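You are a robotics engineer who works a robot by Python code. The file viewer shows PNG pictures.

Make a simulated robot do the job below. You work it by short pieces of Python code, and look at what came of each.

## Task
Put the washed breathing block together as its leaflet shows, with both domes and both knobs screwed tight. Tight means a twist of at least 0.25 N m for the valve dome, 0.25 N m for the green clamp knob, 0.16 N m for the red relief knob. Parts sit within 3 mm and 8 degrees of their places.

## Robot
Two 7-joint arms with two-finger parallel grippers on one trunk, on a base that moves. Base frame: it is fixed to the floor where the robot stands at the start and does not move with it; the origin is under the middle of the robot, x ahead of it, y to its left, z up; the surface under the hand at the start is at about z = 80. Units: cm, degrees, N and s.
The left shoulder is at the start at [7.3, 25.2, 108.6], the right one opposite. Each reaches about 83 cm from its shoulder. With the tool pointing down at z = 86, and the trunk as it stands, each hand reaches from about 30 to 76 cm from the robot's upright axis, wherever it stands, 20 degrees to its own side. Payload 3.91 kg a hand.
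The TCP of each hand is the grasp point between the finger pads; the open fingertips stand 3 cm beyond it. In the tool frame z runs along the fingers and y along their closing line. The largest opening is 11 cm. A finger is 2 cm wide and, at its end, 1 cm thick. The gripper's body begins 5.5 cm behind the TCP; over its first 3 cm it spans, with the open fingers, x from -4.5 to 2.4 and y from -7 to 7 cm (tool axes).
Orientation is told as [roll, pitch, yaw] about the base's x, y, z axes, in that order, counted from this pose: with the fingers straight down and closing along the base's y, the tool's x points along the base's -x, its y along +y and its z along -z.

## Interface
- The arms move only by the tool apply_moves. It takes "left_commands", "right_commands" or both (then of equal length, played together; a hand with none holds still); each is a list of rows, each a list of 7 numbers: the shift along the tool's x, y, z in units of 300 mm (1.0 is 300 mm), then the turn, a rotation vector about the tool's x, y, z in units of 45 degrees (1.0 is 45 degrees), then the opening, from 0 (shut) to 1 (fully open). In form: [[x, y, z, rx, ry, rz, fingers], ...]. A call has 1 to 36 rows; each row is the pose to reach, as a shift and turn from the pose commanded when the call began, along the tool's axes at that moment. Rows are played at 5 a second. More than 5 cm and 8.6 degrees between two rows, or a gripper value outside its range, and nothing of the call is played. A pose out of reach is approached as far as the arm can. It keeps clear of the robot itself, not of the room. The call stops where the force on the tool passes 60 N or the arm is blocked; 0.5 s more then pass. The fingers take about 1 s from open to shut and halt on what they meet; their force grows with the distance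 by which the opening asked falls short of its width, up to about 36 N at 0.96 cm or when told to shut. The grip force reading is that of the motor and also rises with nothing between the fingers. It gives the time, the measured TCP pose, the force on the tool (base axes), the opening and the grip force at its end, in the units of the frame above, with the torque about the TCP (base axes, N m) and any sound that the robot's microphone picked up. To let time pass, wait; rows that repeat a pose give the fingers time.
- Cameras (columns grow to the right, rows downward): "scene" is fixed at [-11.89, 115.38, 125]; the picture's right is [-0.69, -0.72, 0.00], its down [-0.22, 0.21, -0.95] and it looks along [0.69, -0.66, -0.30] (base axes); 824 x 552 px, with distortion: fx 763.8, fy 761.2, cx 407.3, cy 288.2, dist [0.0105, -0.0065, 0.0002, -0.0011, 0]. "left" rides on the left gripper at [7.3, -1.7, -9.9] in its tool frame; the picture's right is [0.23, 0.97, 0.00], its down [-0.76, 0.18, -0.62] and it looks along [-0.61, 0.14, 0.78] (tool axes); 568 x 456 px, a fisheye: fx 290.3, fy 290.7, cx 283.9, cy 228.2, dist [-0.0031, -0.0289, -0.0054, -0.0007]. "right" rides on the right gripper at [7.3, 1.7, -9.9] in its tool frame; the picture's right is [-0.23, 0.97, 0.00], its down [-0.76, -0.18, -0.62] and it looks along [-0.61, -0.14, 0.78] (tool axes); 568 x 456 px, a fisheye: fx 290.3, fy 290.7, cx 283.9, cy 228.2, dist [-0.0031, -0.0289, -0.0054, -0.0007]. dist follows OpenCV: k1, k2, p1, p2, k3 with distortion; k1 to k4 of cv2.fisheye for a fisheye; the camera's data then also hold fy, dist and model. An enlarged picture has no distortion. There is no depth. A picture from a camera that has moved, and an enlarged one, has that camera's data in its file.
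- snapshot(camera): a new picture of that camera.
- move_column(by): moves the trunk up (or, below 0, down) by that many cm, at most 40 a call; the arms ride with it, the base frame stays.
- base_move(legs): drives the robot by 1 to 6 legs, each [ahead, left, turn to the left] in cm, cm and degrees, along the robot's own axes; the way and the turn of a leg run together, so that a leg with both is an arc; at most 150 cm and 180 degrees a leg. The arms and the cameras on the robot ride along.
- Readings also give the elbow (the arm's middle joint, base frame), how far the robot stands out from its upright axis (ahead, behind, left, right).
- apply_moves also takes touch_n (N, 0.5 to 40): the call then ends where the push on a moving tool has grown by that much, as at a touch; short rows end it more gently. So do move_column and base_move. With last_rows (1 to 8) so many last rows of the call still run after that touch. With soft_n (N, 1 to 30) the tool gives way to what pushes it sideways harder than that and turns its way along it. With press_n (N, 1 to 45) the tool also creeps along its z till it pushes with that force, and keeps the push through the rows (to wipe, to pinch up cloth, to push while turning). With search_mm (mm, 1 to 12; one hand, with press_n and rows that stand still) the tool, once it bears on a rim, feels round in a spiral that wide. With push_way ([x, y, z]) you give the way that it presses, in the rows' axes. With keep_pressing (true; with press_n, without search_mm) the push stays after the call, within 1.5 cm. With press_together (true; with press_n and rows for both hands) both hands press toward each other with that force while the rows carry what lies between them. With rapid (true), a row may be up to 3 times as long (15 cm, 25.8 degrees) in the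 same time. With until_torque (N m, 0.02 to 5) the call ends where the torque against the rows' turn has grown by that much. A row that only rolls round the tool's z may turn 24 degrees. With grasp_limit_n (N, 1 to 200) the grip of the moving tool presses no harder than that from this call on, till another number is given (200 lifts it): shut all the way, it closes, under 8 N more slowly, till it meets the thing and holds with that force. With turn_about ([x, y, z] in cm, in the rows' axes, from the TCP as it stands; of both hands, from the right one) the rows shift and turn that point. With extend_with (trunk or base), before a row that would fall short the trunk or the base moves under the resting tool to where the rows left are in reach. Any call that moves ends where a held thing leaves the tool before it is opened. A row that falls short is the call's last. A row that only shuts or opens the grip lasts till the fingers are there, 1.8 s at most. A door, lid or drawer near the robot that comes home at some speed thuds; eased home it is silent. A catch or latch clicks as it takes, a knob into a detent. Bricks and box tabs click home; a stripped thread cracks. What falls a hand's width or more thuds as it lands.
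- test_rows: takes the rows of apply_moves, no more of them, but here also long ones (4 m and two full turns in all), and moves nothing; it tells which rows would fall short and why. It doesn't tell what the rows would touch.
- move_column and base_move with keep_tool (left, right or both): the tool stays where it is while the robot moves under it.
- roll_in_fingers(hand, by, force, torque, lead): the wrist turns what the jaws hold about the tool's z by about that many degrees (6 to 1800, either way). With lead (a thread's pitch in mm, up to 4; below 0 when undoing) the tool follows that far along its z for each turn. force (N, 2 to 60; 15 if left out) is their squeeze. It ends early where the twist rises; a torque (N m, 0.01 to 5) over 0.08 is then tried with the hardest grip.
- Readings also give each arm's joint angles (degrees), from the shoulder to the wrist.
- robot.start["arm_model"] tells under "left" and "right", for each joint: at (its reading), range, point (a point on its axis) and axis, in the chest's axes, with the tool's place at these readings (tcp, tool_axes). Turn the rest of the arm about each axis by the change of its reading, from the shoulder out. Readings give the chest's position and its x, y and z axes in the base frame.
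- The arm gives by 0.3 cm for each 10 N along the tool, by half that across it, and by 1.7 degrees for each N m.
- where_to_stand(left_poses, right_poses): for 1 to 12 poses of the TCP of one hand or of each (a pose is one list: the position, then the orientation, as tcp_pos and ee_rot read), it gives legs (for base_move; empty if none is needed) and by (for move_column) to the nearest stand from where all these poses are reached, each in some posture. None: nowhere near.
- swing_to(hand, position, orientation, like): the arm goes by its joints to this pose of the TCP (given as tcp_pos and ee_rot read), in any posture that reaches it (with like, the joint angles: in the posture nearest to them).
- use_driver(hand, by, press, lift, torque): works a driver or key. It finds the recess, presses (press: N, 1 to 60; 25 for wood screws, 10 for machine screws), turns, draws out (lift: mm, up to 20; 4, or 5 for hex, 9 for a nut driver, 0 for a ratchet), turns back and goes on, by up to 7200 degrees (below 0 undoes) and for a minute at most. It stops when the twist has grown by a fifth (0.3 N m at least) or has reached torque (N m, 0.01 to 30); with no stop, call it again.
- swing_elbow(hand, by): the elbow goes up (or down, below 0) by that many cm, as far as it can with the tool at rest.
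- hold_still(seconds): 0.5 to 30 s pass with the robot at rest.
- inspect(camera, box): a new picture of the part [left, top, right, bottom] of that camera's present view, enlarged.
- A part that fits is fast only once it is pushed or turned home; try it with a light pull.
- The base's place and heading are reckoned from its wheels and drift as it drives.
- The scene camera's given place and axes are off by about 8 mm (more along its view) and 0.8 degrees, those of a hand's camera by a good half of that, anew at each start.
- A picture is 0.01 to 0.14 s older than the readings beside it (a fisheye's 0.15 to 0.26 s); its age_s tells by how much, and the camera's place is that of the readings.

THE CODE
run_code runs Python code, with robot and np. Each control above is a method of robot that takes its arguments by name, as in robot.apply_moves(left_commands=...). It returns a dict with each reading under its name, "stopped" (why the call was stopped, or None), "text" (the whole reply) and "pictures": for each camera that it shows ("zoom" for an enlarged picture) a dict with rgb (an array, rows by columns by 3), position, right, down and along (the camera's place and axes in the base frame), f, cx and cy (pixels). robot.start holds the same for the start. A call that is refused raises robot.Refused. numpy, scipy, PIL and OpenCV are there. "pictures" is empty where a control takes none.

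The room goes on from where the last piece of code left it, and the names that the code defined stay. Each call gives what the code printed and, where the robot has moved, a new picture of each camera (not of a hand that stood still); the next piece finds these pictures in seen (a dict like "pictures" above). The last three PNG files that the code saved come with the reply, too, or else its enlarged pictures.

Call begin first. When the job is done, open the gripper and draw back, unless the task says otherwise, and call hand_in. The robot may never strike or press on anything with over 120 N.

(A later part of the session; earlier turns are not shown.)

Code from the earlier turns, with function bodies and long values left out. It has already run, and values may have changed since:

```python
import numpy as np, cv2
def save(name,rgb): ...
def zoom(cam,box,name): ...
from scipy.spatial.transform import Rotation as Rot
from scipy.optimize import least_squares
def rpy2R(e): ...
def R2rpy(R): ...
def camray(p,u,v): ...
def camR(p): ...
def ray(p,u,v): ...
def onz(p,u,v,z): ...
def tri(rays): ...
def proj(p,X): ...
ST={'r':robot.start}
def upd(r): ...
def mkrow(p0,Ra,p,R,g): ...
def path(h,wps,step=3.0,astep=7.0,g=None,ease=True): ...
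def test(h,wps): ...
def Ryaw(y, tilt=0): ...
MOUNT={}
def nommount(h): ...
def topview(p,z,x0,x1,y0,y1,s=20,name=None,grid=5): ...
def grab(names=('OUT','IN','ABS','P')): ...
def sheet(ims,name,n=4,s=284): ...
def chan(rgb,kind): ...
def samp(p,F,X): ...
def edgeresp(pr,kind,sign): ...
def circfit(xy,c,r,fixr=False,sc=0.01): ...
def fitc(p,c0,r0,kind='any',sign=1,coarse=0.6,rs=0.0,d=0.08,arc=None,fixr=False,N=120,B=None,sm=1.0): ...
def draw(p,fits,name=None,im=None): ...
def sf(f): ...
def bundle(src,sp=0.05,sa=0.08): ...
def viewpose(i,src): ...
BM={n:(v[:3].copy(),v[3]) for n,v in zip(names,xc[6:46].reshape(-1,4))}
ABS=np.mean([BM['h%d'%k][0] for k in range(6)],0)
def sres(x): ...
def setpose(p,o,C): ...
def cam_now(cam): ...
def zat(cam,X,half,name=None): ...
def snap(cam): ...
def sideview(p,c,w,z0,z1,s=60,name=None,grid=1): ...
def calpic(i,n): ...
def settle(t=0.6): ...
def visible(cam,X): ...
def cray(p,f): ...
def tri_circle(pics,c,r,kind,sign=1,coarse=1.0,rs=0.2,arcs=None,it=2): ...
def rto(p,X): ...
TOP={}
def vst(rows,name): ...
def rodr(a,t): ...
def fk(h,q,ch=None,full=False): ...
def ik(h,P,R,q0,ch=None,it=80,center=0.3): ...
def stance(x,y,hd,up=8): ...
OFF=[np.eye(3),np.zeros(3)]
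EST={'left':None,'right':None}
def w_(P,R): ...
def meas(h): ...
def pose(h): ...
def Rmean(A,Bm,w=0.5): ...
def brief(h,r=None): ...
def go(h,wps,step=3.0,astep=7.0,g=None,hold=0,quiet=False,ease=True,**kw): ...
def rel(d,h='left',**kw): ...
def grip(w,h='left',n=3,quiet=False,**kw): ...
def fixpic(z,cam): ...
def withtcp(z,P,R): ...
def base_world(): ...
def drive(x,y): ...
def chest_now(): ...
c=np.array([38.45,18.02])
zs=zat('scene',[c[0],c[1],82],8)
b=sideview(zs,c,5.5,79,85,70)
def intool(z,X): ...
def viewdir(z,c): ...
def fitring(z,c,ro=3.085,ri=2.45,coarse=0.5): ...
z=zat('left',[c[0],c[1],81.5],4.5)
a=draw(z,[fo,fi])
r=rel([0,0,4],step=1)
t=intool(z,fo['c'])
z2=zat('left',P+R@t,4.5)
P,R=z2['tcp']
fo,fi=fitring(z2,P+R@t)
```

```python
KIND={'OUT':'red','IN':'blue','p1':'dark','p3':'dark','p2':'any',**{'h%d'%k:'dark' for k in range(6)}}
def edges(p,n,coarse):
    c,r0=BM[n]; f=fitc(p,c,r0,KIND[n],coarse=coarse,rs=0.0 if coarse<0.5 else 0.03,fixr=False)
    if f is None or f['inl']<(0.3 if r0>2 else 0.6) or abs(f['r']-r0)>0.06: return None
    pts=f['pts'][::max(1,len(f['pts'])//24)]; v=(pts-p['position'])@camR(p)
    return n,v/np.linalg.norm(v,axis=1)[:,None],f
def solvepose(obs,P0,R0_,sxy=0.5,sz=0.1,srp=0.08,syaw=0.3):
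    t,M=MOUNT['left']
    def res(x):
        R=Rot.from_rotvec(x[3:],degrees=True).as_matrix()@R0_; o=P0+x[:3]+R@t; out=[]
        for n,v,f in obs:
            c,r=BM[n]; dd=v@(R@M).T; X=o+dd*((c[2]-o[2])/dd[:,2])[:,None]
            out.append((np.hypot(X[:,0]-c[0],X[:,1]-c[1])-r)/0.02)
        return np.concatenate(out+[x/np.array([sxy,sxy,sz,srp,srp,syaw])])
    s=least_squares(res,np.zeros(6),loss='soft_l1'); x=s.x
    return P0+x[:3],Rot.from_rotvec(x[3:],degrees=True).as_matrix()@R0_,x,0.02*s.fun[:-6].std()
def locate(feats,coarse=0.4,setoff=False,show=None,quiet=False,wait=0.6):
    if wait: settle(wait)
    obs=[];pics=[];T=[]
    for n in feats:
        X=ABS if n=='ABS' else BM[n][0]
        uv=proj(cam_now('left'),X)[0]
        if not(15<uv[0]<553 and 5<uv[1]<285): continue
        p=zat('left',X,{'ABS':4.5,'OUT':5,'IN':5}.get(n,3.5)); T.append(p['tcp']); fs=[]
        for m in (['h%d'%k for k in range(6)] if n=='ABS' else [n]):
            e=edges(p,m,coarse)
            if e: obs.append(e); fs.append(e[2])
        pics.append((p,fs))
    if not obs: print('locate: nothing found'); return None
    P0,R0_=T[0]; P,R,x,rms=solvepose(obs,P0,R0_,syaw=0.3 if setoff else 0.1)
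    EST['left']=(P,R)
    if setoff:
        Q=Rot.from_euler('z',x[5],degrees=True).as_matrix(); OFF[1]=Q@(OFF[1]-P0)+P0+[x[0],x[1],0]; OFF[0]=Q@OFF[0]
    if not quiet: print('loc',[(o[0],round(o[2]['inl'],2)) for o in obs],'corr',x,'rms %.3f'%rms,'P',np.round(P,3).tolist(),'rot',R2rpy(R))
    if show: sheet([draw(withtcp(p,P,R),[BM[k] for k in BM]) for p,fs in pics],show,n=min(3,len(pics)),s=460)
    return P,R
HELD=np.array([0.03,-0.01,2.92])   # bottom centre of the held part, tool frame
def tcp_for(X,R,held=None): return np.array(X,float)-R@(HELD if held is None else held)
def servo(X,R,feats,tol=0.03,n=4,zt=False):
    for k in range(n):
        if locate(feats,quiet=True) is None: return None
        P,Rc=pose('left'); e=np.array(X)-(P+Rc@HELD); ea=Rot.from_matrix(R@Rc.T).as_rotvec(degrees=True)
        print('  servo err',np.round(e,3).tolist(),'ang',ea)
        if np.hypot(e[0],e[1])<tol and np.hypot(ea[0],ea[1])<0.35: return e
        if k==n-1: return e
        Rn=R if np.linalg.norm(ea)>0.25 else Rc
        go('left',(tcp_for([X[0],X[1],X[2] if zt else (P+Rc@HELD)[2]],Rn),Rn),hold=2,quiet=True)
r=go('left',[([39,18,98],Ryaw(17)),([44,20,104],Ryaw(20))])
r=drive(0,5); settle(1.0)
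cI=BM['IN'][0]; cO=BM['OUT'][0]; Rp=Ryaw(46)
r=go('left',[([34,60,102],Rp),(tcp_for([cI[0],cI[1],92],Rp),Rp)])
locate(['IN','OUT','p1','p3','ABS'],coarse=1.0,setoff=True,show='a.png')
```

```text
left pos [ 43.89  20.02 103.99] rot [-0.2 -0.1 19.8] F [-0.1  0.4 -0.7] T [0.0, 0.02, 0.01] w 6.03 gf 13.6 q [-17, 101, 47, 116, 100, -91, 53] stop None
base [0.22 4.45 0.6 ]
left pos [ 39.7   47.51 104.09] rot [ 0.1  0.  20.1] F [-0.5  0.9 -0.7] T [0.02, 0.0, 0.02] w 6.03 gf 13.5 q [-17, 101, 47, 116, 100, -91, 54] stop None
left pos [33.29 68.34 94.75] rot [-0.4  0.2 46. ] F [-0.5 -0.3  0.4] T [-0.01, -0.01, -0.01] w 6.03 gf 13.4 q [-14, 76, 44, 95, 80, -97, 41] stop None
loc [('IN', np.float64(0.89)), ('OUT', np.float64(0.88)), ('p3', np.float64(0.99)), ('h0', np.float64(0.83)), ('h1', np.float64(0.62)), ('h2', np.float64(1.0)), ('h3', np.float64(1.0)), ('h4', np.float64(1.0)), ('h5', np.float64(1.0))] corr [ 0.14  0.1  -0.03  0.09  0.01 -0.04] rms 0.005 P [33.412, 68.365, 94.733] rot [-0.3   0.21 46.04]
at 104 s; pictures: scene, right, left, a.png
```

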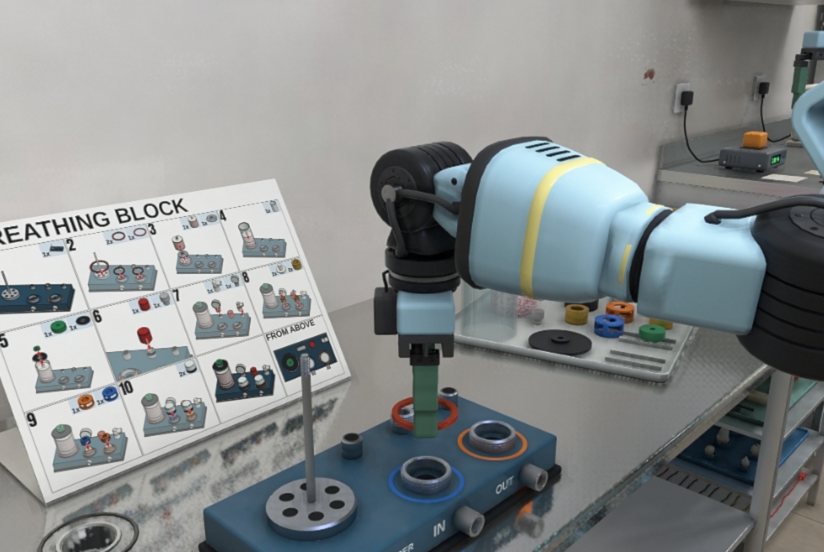

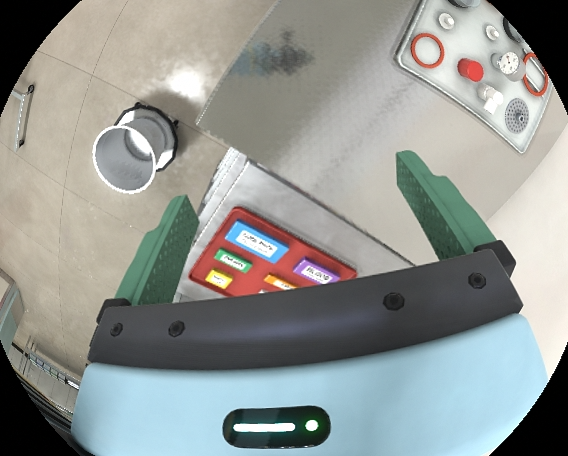

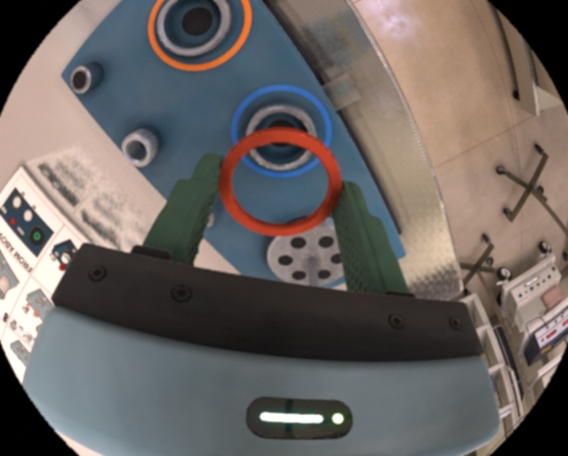

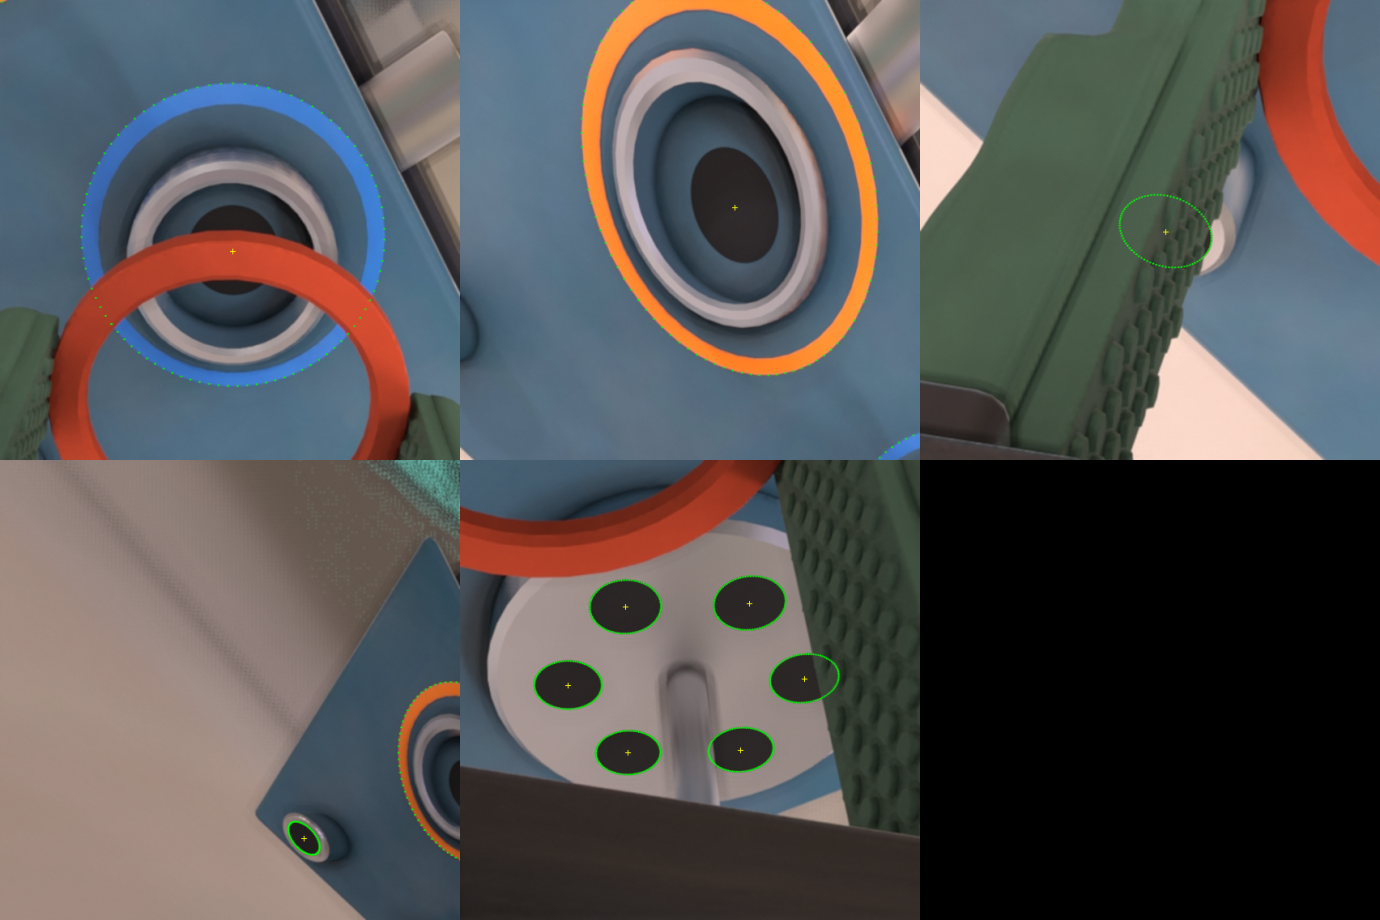

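```python
X=[cI[0],cI[1],86.7]
r=go('left',(tcp_for([cI[0],cI[1],87.4],Rp),Rp),step=1.5); locate(['IN','OUT','ABS'])
r=go('left',(tcp_for(X,Rp),Rp),step=0.3)
e=servo(X,Rp,['IN','OUT','ABS'])
zs=zat('scene',[cI[0],cI[1],86],6); a=sideview(zs,cI,4,83,90,100,grid=1)
z=zat('left',[cI[0],cI[1],86],4.5); vst([[a,cv2.resize(z['rgb'],(700,700))]],'a.png')
P,R=pose('left'); c=P+R@[0.03,-0.01,2.44]
print(c, sf(fitc(zs,c,3.085,'red',1,coarse=0.3,arc=(-100,10))))
```

```text
left pos [33.35 68.11 90.27] rot [ 0.2 -0.1 46.1] F [0.  0.6 0. ] T [-0.01, -0.02, 0.01] w 6.03 gf 13.9 q [-14, 75, 38, 95, 78, -90, 42] stop None
loc [('IN', np.float64(0.81)), ('OUT', np.float64(1.0))] corr [-0.06  0.05  0.04 -0.06  0.   -0.05] rms 0.005 P [33.341, 68.117, 90.348] rot [ 0.13 -0.19 46.07]
left pos [33.17 68.17 89.7 ] rot [ 0.2 -0.1 46.1] F [ 0.   0.6 -0.1] T [0.01, 0.01, 0.01] w 6.03 gf 13.6 q [-14, 75, 37, 95, 78, -89, 41] stop None
  servo err [0.025, -0.002, -0.023] ang [-0.25 -0.   -0.05]
[33.3  68.14 87.2 ] c [33.422, 68.008, 87.203] r 3.062 inl 0.61 rms 0.006
at 108 s; pictures: scene, left, a.png
```

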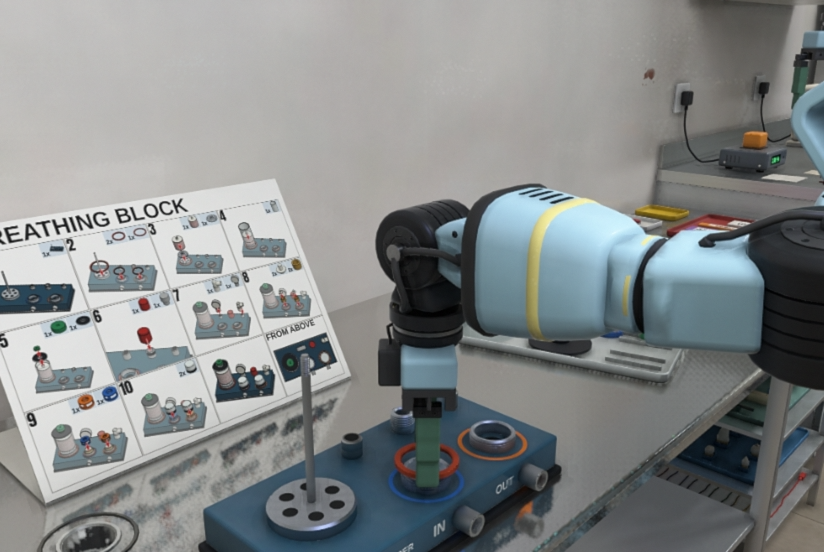

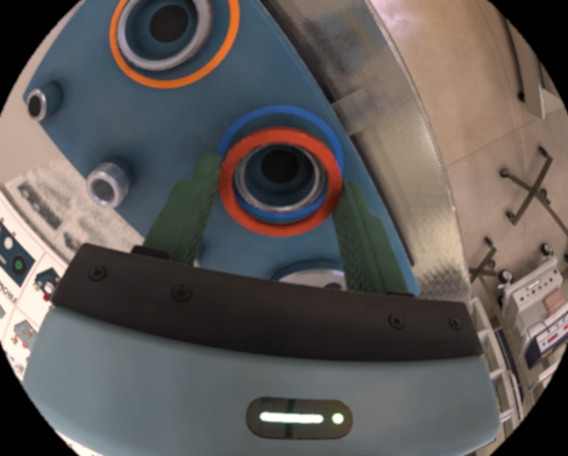

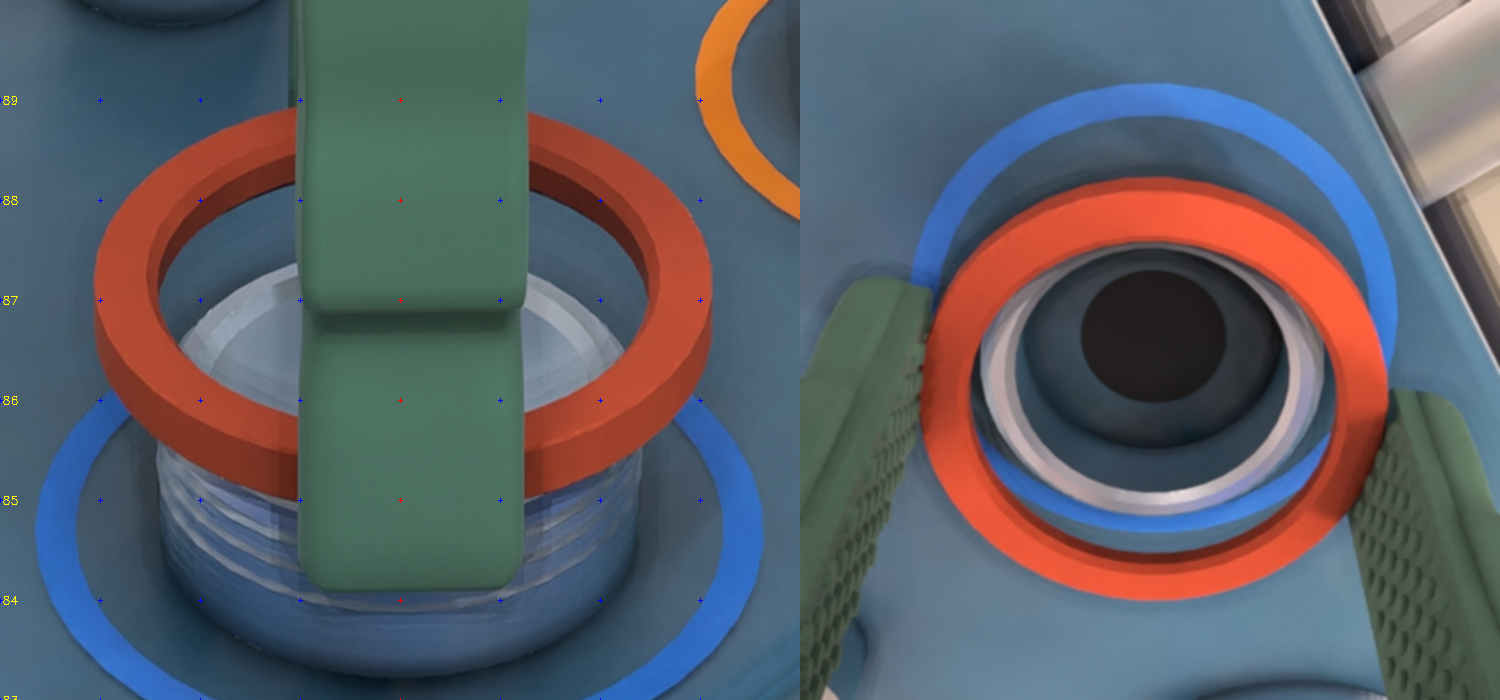

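```python
def heldpos():
    P,R=pose('left'); return P+R@HELD
def descend(X,touch=4,step=0.1,R=None,**kw):
    P,Rc=pose('left'); Rc=Rc if R is None else R
    r=go('left',(tcp_for(X,Rc),Rc),step=step,touch_n=touch,ease=False,quiet=True,**kw)
    if not r.get('stopped'): brief('left')
    print('  held bottom at',heldpos()); return r
r=descend([cI[0]+0.01,cI[1]+0.01,84.6],touch=4)
settle(); brief('left')
zs=zat('scene',[cI[0],cI[1],86],6); a=sideview(zs,cI,4,82,89,100,grid=1)
z=zat('left',[cI[0],cI[1],86],4.5); vst([[a,cv2.resize(z['rgb'],(700,700))]],'a.png')
```

```text
left pos [33.38 68.18 87.87] rot [ 0.2 -0.1 46.1] F [ 0.3 -0.2  0.6] T [0.03, 0.0, 0.0] w 6.03 gf 13.6 q [-18, 76, 36, 94, 79, -84, 42] stop stopped in row 22 (left hand): the force on the tool changed by as much as was asked; the commanded pose now lies on the row's line, as far along as the tool got
   >> stopped in row 22 (left hand): the force on the tool changed by as much as was asked; the commanded pose now lies on the row's line, as far along as the tool got
  held bottom at [33.36 68.16 84.95]
left pos [33.39 68.08 87.9 ] rot [ 0.2 -0.1 46.1] F [-0.6  0.9 -0.5] T [-0.01, -0.02, -0.01] w 6.03 gf 13.5 q [-18, 76, 36, 94, 79, -84, 42] stop None
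at 113 s; pictures: scene, left, a.png
```

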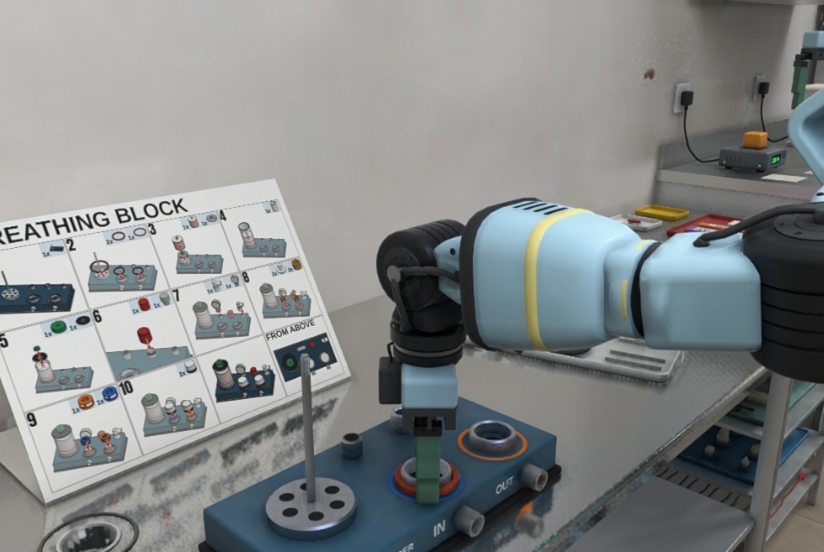

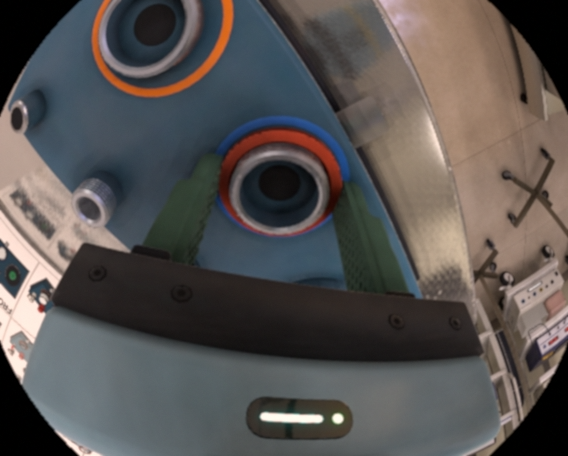

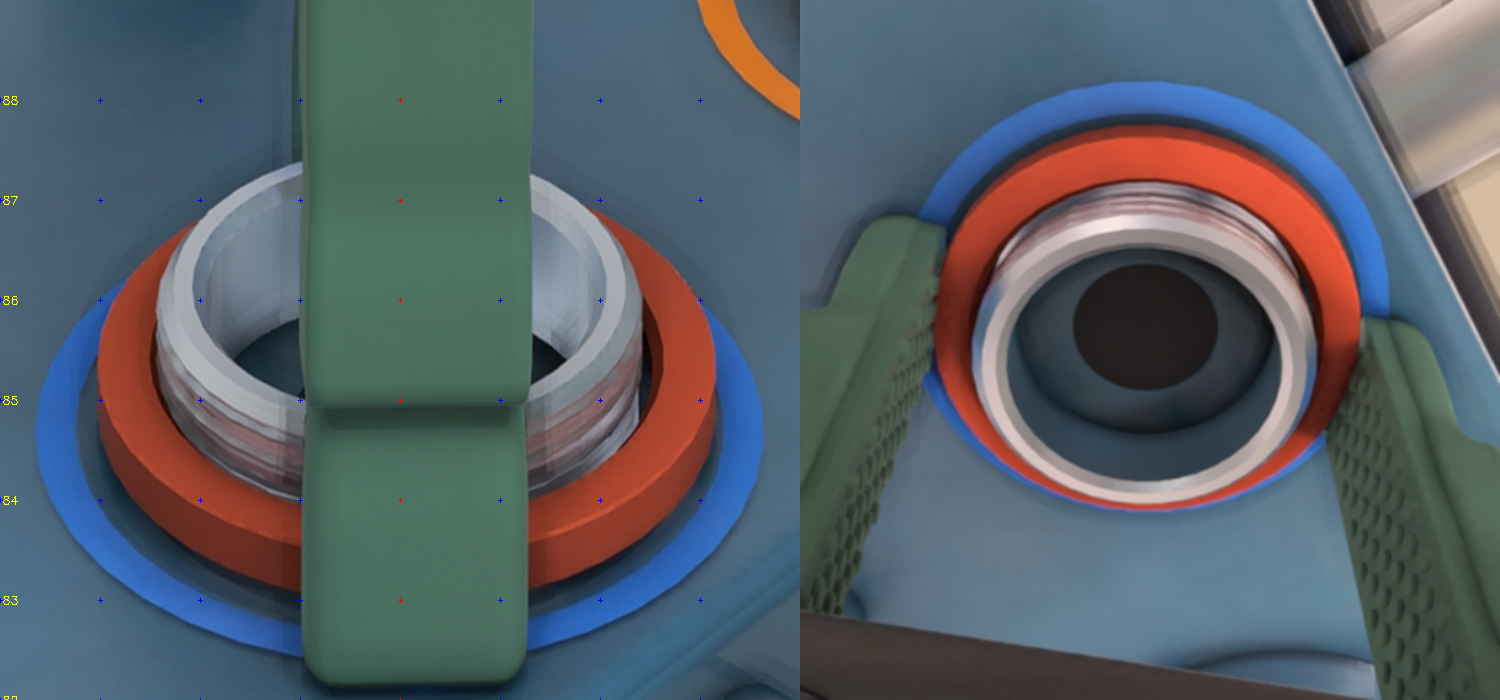

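```python
r=grip(7.2,n=4); r=rel([0,0,8],step=2)
zs=zat('scene',[cI[0],cI[1],86],6,'a.png')
def to_tray(x=4,y=-22,z=104,yaw=10):
    P,R=pose('left'); bx,by,_=base_world()
    go('left',[([P[0],P[1],max(P[2],z)],R),([bx+42,by+42,max(P[2],z)],Ryaw(yaw))],step=4,quiet=True)
    drive(x,y); settle(1.0)
def to_block(x=0,y=5,z=104,yaw=None):
    P,R=pose('left'); bx,by,_=base_world()
    go('left',[([P[0],P[1],max(P[2],z)],R),([bx+42,by+40,max(P[2],z)],R if yaw is None else Ryaw(yaw))],step=3.5,quiet=True)
    drive(x,y); settle(1.0)
to_tray(4,-28)
print(test('left',[([50,-14,98],Ryaw(62)),([49,-16.3,84],Ryaw(62))]));print(test('left',[([50,-14,98],Ryaw(-28)),([49,-16.3,84],Ryaw(-28))]))
print(robot.swing_elbow.__doc__)
```

```text
left pos [33.38 68.08 87.9 ] rot [ 0.2 -0.1 46.1] F [ 0.1 -0.4 -0.4] T [0.04, -0.02, 0.0] w 7.23 gf 0.1 q [-18, 76, 36, 94, 79, -84, 42] stop None
left pos [33.37 68.02 95.75] rot [-0.   0.1 46.1] F [-0.7 -0.6  0. ] T [0.02, 0.01, 0.01] w 7.23 gf 0.0 q [-15, 76, 48, 96, 80, -99, 42] stop None
base [  3.2  -27.47   0.16]
left pos [ 45.65  14.4  104.11] rot [-0.1 -0.1  9.9] F [-0.4  0.3  0.5] T [0.01, -0.01, -0.02] w 7.23 gf 0.1 q [-18, 107, 46, 112, 102, -88, 43] stop None
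left hand would fall short: row 2 (row 2: joint 1, 2 at its end (1 is at the shoulder); short by 7.2 cm and 0.0 degrees; another posture of the arm reaches the last pose; with extend_with the robot looks for a place from which the rows are in reach)
left hand would fall short: row 2 (row 2: joint 1, 2 at its end (1 is at the shoulder); short by 7.1 cm and 0.0 degrees; another posture of the arm reaches the last pose; with extend_with the robot looks for a place from which the rows are in reach)
None
at 124 s; pictures: scene, right, left, a.png
```

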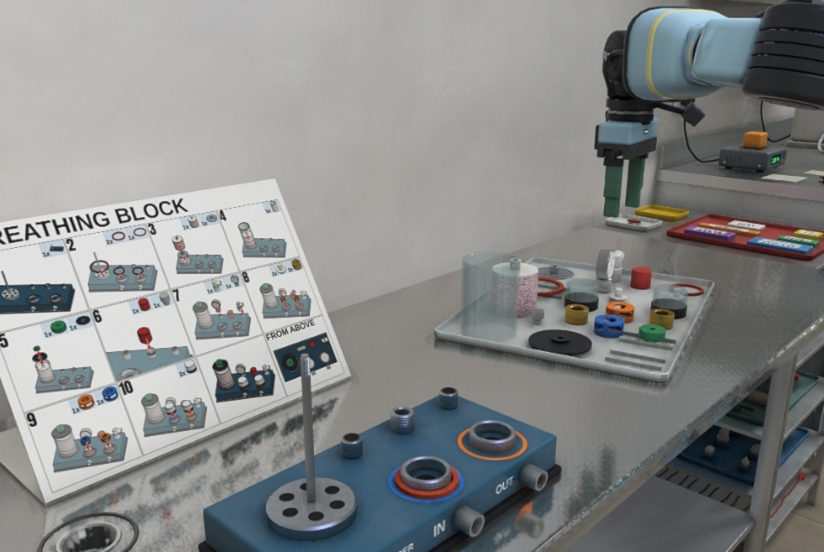

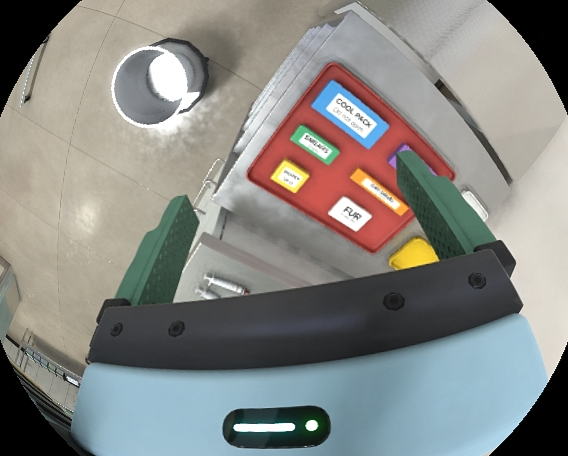

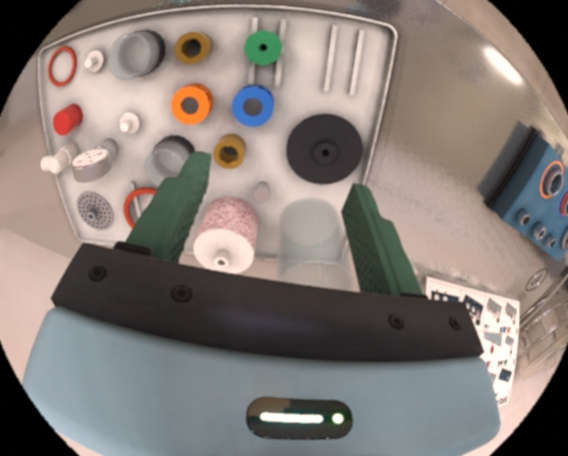

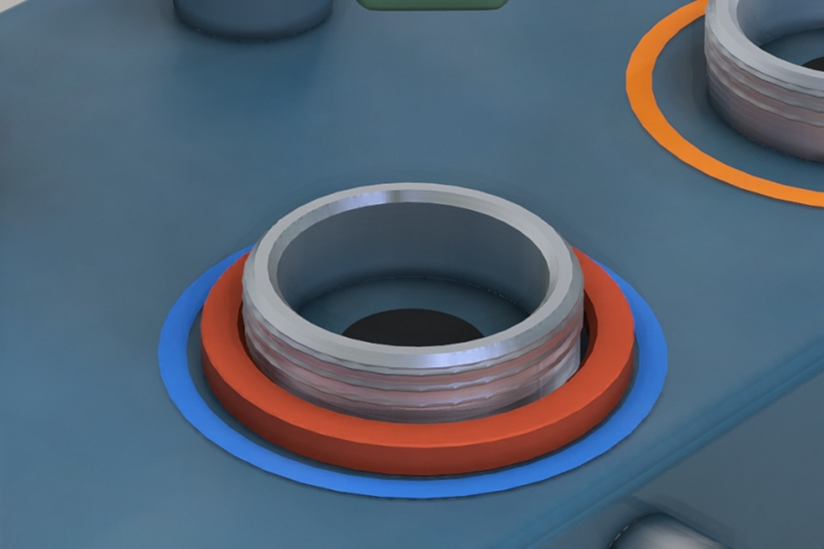

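```python
def unw(P,R): return OFF[0].T@(np.array(P,float)-OFF[1]),OFF[0].T@R
def swing(P,R,like,h='left'):
    q,e,mg=ik(h,P,R,like,center=0.05); q0=np.array(ST['r'][h+'_joint angles'])
    tr=np.array([fk(h,q0+(q-q0)*s)[0] for s in np.linspace(0,1,12)]); print('swing plan',np.round(q),'err',round(e,2),'margin',round(mg),'path box',tr.min(0),tr.max(0))
    Pr,Rr=unw(P,R); r=upd(robot.swing_to(hand=h,position=Pr.tolist(),orientation=R2rpy(Rr).tolist(),like=q.tolist())); EST[h]=None; brief(h); return r
r=go('left',([48,8,108],Ryaw(0)))
r=swing([50,0,105],Ryaw(0),[115,75,-80,110,98,-100,50])
print(test('left',[([50,-14,98],Ryaw(62)),([49,-16.3,84],Ryaw(62))]));print(test('left',[([50,-14,98],Ryaw(-28)),([49,-16.3,84],Ryaw(-28))]))
```

```text
left pos [ 47.98   8.12 108.05] rot [0.1 0.1 0.2] F [-0.6  0.1  0.1] T [-0.01, -0.02, 0.01] w 7.23 gf 0.1 q [-19, 119, 50, 110, 110, -86, 40] stop None
swing plan [123.  55. -88. 110.  98. -97.  55.] err 0.0 margin 18 path box [ 42.07  -0.   100.58] [ 50.    20.1  108.84]
left pos [ 50.01  -0.   104.89] rot [-0.1 -0.1  0.3] F [-0.7  0.1  0.8] T [-0.01, -0.01, 0.01] w 7.23 gf 0.1 q [121, 55, -85, 110, 97, -98, 56] stop None
every row is in reach
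every row is in reach
at 131 s; pictures: scene, left
```

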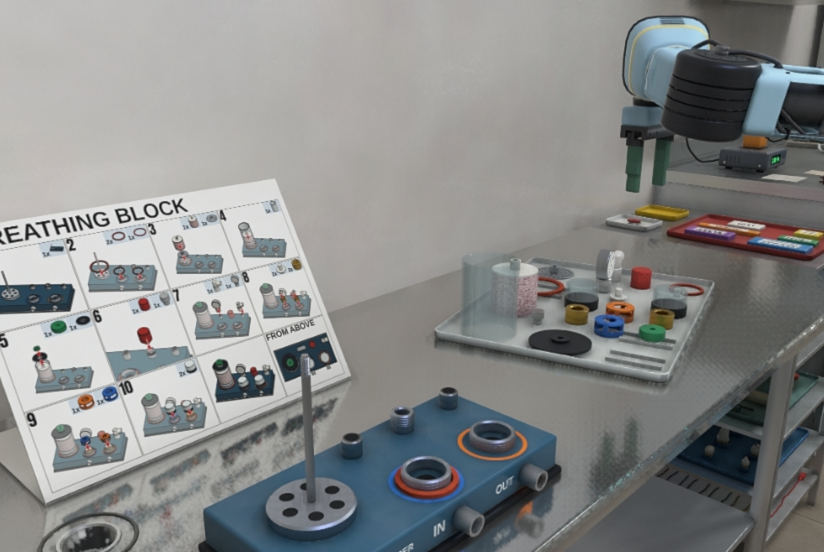

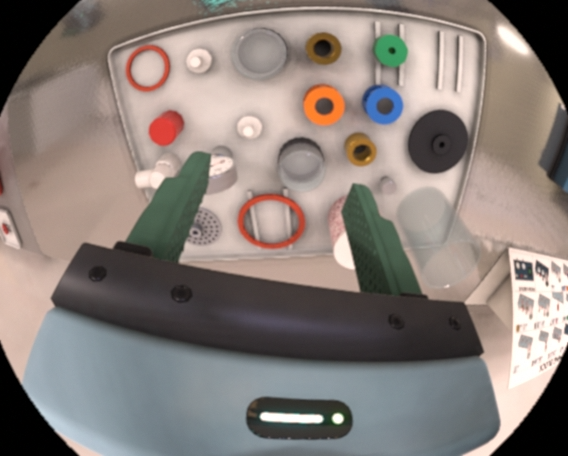

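```python
r=go('left',([53,-16,97],Ryaw(-20))); settle()
z=zat('left',[50,-15,81],9); topview(z,80.9,42,60,-25,-6,42,'a.png',grid=1)
fo,fi=fitring(z,[49.2,-16.6,80.9],coarse=1.0); print(sf(fo),sf(fi))
```

```text
left pos [ 52.88 -15.98  97.15] rot [  0.    0.3 -20.2] F [0.2 0.1 0.8] T [0.05, 0.03, 0.03] w 7.23 gf 0.0 q [113, 30, -89, 100, 89, -91, 49] stop None
c [49.207, -17.325, 80.9] r 3.077 inl 1.00 rms 0.005 c [49.178, -17.3, 80.9] r 2.452 inl 1.00 rms 0.005
at 134 s; pictures: scene, left, a.png
```

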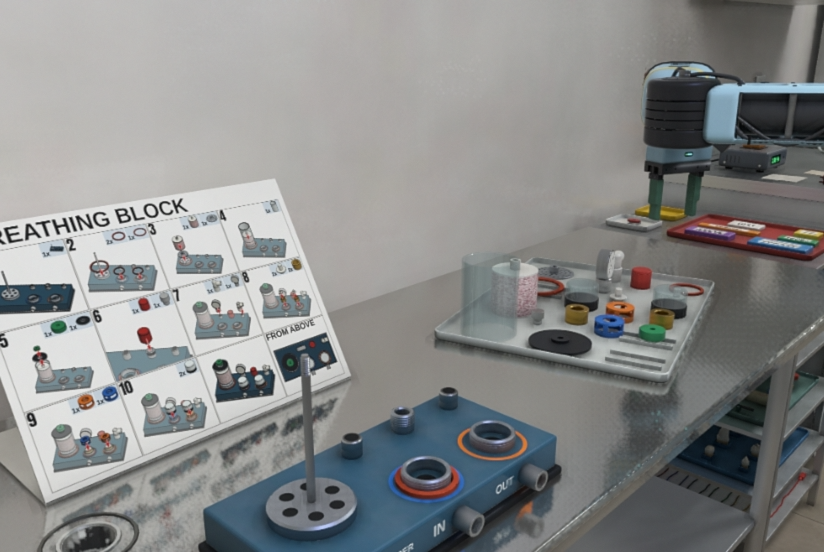

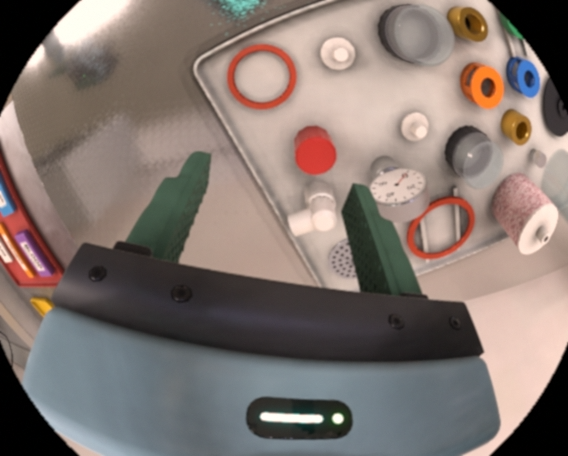

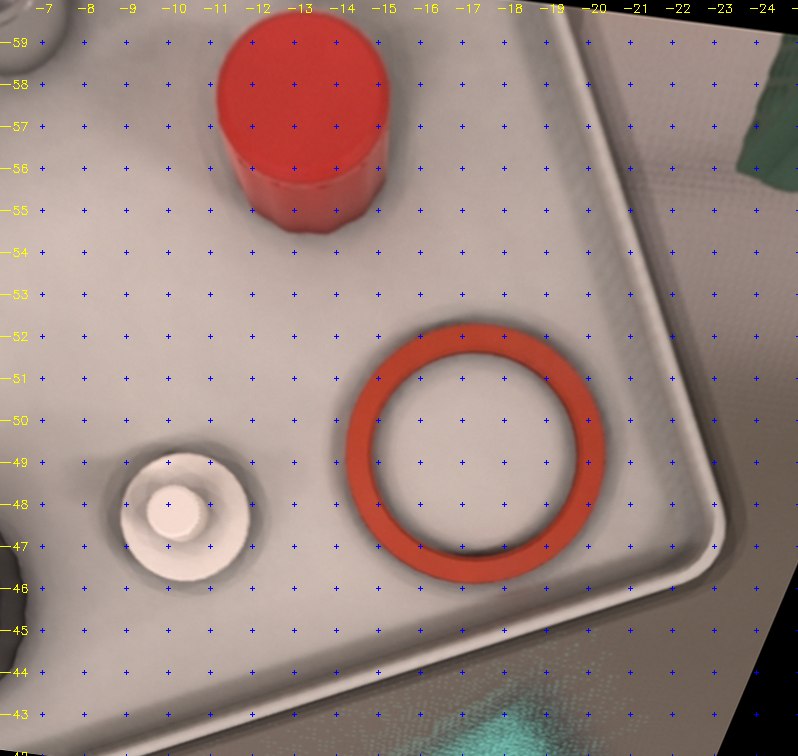

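```python
def center_on(fitfn,c,half=4.5,tol=0.05,n=3,goal=(0,0),name=None):
    """fitfn(z,c)->(centre,fits); shift the hand till the centre lies on the tool axis"""
    c=np.array(c,float)
    for k in range(n):
        settle(); z=zat('left',c,half); c,fs=fitfn(z,c); t=intool(z,c); EST['left']=z['tcp']
        print('  part at',c,'in tool',np.round(t,3).tolist(),[ (round(f['r'],3),round(f['inl'],2)) for f in fs])
        P,R=z['tcp']; d=R@np.array([t[0]-goal[0],t[1]-goal[1],0]); d[2]=0
        if np.linalg.norm(d)<tol or k==n-1: break
        rel(d,hold=2,quiet=True)
    if name: draw(z,fs,name)
    return c,t
def f_ring(z,c):
    fo,fi=fitring(z,c); return (fo['c']+fi['c'])/2,[fo,fi]
Rg=Ryaw(-20)
r=go('left',([49.2,-17.3,88],Rg),g=6.75/11,step=2); r=go('left',([49.2,-17.3,85.2],Rg),step=0.7)
c,t=center_on(f_ring,[49.2,-17.3,80.9],name='a.png')
r=rel([0,0,-2.2],step=0.12,touch_n=2.5,ease=False); settle(); brief('left')
c,t=center_on(f_ring,c,n=1,name='b.png')
```

```text
left pos [ 49.3  -17.3   88.19] rot [ -0.2  -0.2 -20.2] F [ 0.  -0.3 -0.2] T [-0.02, 0.01, -0.01] w 6.85 gf 0.2 q [105, 30, -94, 105, 80, -83, 56] stop None
left pos [ 49.26 -17.23  85.13] rot [ -0.2  -0.2 -20.2] F [ 0.4 -0.1 -0.2] T [0.0, 0.0, 0.01] w 6.85 gf 0.0 q [102, 29, -97, 103, 77, -80, 56] stop None
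  part at [ 49.17 -17.33  80.9 ] in tool [0.055, -0.064, 4.202] [(np.float64(3.064), np.float64(1.0)), (np.float64(2.425), np.float64(1.0))]
  part at [ 49.05 -17.39  80.9 ] in tool [0.014, 0.028, 4.195] [(np.float64(3.063), np.float64(1.0)), (np.float64(2.424), np.float64(1.0))]
left pos [ 48.91 -17.21  83.43] rot [ -0.2  -0.2 -20.2] F [ 0.   0.4 -0.3] T [0.0, 0.01, 0.02] w 6.85 gf 0.1 q [101, 29, -97, 102, 75, -79, 55] stop stopped in row 17 (left hand): the force on the tool changed by as much as was asked; the commanded pose now lies on the row's line, as far along as the tool got
   >> stopped in row 17 (left hand): the force on the tool changed by as much as was asked; the commanded pose now lies on the row's line, as far along as the tool got
left pos [ 48.91 -17.21  83.43] rot [ -0.2  -0.2 -20.2] F [-0.1  0.7  0.4] T [0.0, 0.03, 0.0] w 6.85 gf 0.1 q [101, 29, -97, 102, 75, -79, 55] stop None
  part at [ 49.12 -17.32  80.9 ] in tool [-0.087, -0.021, 2.551] [(np.float64(3.077), np.float64(1.0)), (np.float64(2.429), np.float64(1.0))]
at 145 s; pictures: scene, left, a.png, b.png
```

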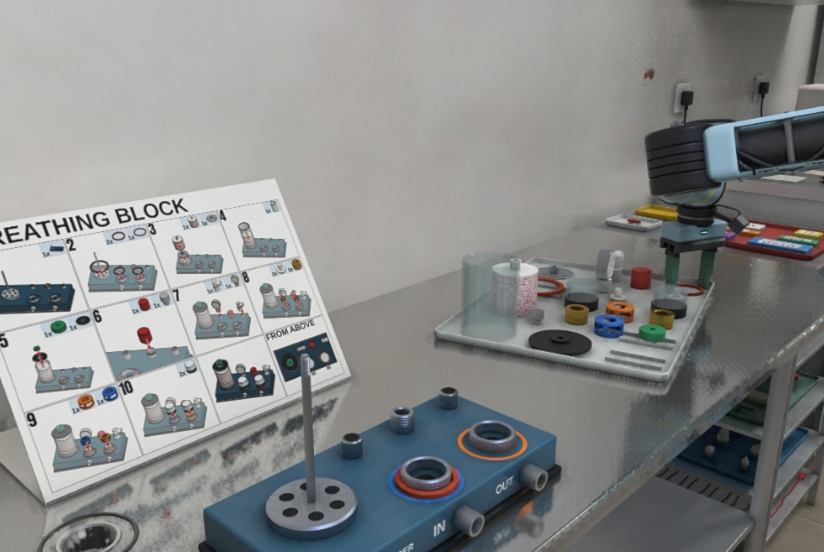

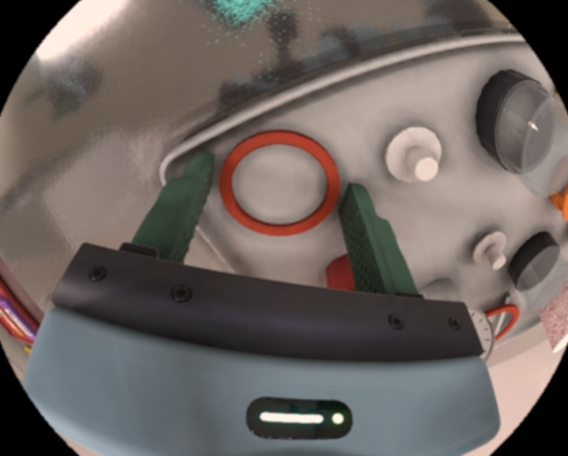

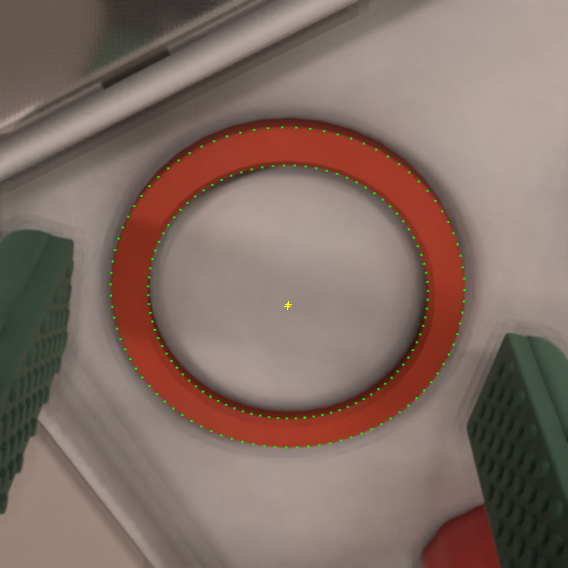

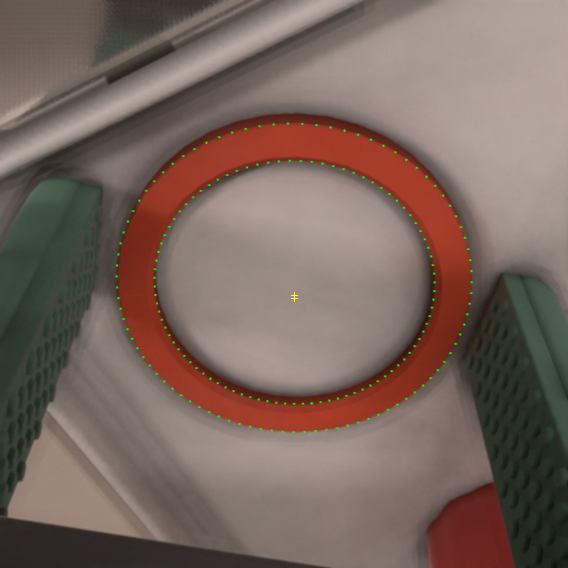

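```python
def held_measure(fitfn,t,half=4.5,name=None):
    settle(); P,R=pose('left'); z=zat('left',P+R@np.array(t,float),half); P,R=z['tcp']
    c,fs=fitfn(z,P+R@np.array(t,float)); t2=intool(z,c)
    print('  held',np.round(t2,3).tolist(),[(round(float(f['r']),3),round(float(f['inl']),2)) for f in fs])
    if name: draw(z,fs,name)
    return t2
r=grip(0,grasp_limit_n=14,n=7)
r=rel([0,0,4],step=0.8)
t=held_measure(f_ring,[-0.08,0,2.55],name='a.png')
HELD=np.array([t[0],t[1],3.0])
to_block()
r=go('left',[([34,56,102],Rp),(tcp_for([cO[0],cO[1],92],Rp),Rp)])
locate(['IN','OUT','p1','p3','ABS'],coarse=1.0,setoff=True)
r=go('left',(tcp_for([cO[0],cO[1],87.4],Rp),Rp),step=1.5); locate(['IN','OUT','p3'])
X=[cO[0],cO[1],86.7]; r=go('left',(tcp_for(X,Rp),Rp),step=0.3)
e=servo(X,Rp,['IN','OUT','p3'])
def twoviews(c,zc,w=4,name='b.png',half=4.5):
    zs=zat('scene',[c[0],c[1],zc],max(6,w*1.6)); s=int(350/w); a=sideview(zs,c,w,zc-w,zc+w,s,grid=1)
    z=zat('left',[c[0],c[1],zc],half); vst([[a,cv2.resize(z['rgb'],(a.shape[0],a.shape[0]))]],name)
twoviews(cO,86.5)
```

```text
left pos [ 48.92 -17.21  83.45] rot [ -0.1  -0.1 -19.9] F [-0.1 -0.4 -0.2] T [0.02, 0.01, 0.0] w 6.04 gf 13.4 q [101, 29, -97, 102, 75, -79, 56] stop None
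left pos [ 49.   -17.22  87.35] rot [ -0.1   0.  -19.9] F [-0.2 -0.3  0.3] T [0.0, 0.0, 0.0] w 6.04 gf 13.6 q [104, 30, -95, 105, 79, -83, 56] stop None
  held [-0.08, -0.029, 2.55] [(3.065, 1.0), (2.429, 1.0)]
base [0.08 4.2  0.36]
left pos [ 42.08  44.53 104.23] rot [  0.    0.2 -19.9] F [-0.1  0.9  0.9] T [-0.05, -0.01, 0.0] w 6.04 gf 13.7 q [120, 76, -82, 115, 96, -101, 20] stop None
left pos [33.66 57.91 94.94] rot [ 0.   0.1 46. ] F [ 0.3 -0.8  0. ] T [-0.01, -0.03, 0.01] w 6.04 gf 13.4 q [108, 100, -86, 115, 90, -86, 61] stop None
loc [('IN', np.float64(0.51)), ('OUT', np.float64(0.9)), ('p3', np.float64(1.0))] corr [-0.03  0.18  0.02  0.02  0.07 -0.17] rms 0.006 P [33.654, 58.081, 95.014] rot [ 0.05  0.04 45.85]
left pos [33.44 57.6  90.43] rot [-0.   0.1 45.8] F [0.3 0.7 0.1] T [0.01, 0.0, -0.05] w 6.04 gf 13.1 q [103, 99, -91, 115, 86, -78, 62] stop None
loc [('IN', np.float64(0.37)), ('OUT', np.float64(0.8)), ('p3', np.float64(1.0))] corr [0.05 0.03 0.04 0.05 0.1  0.06] rms 0.005 P [33.539, 57.666, 90.427] rot [ 0.1   0.11 45.85]
left pos [33.44 57.86 89.76] rot [ 0.   0.1 46.2] F [-0.2  0.7  0.1] T [-0.01, 0.01, -0.01] w 6.04 gf 13.3 q [102, 99, -91, 115, 86, -77, 62] stop None
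  servo err [0.029, -0.063, 0.013] ang [ 0.04 -0.12 -0.31]
  servo err [0.033, -0.058, 0.009] ang [-0.32  0.21  0.17]
  servo err [-0.045, 0.014, 0.013] ang [0.35 0.25 0.15]
  servo err [0.025, 0.076, 0.027] ang [-0.01 -0.03 -0.28]
at 170 s; pictures: scene, right, left, a.png, b.png
```

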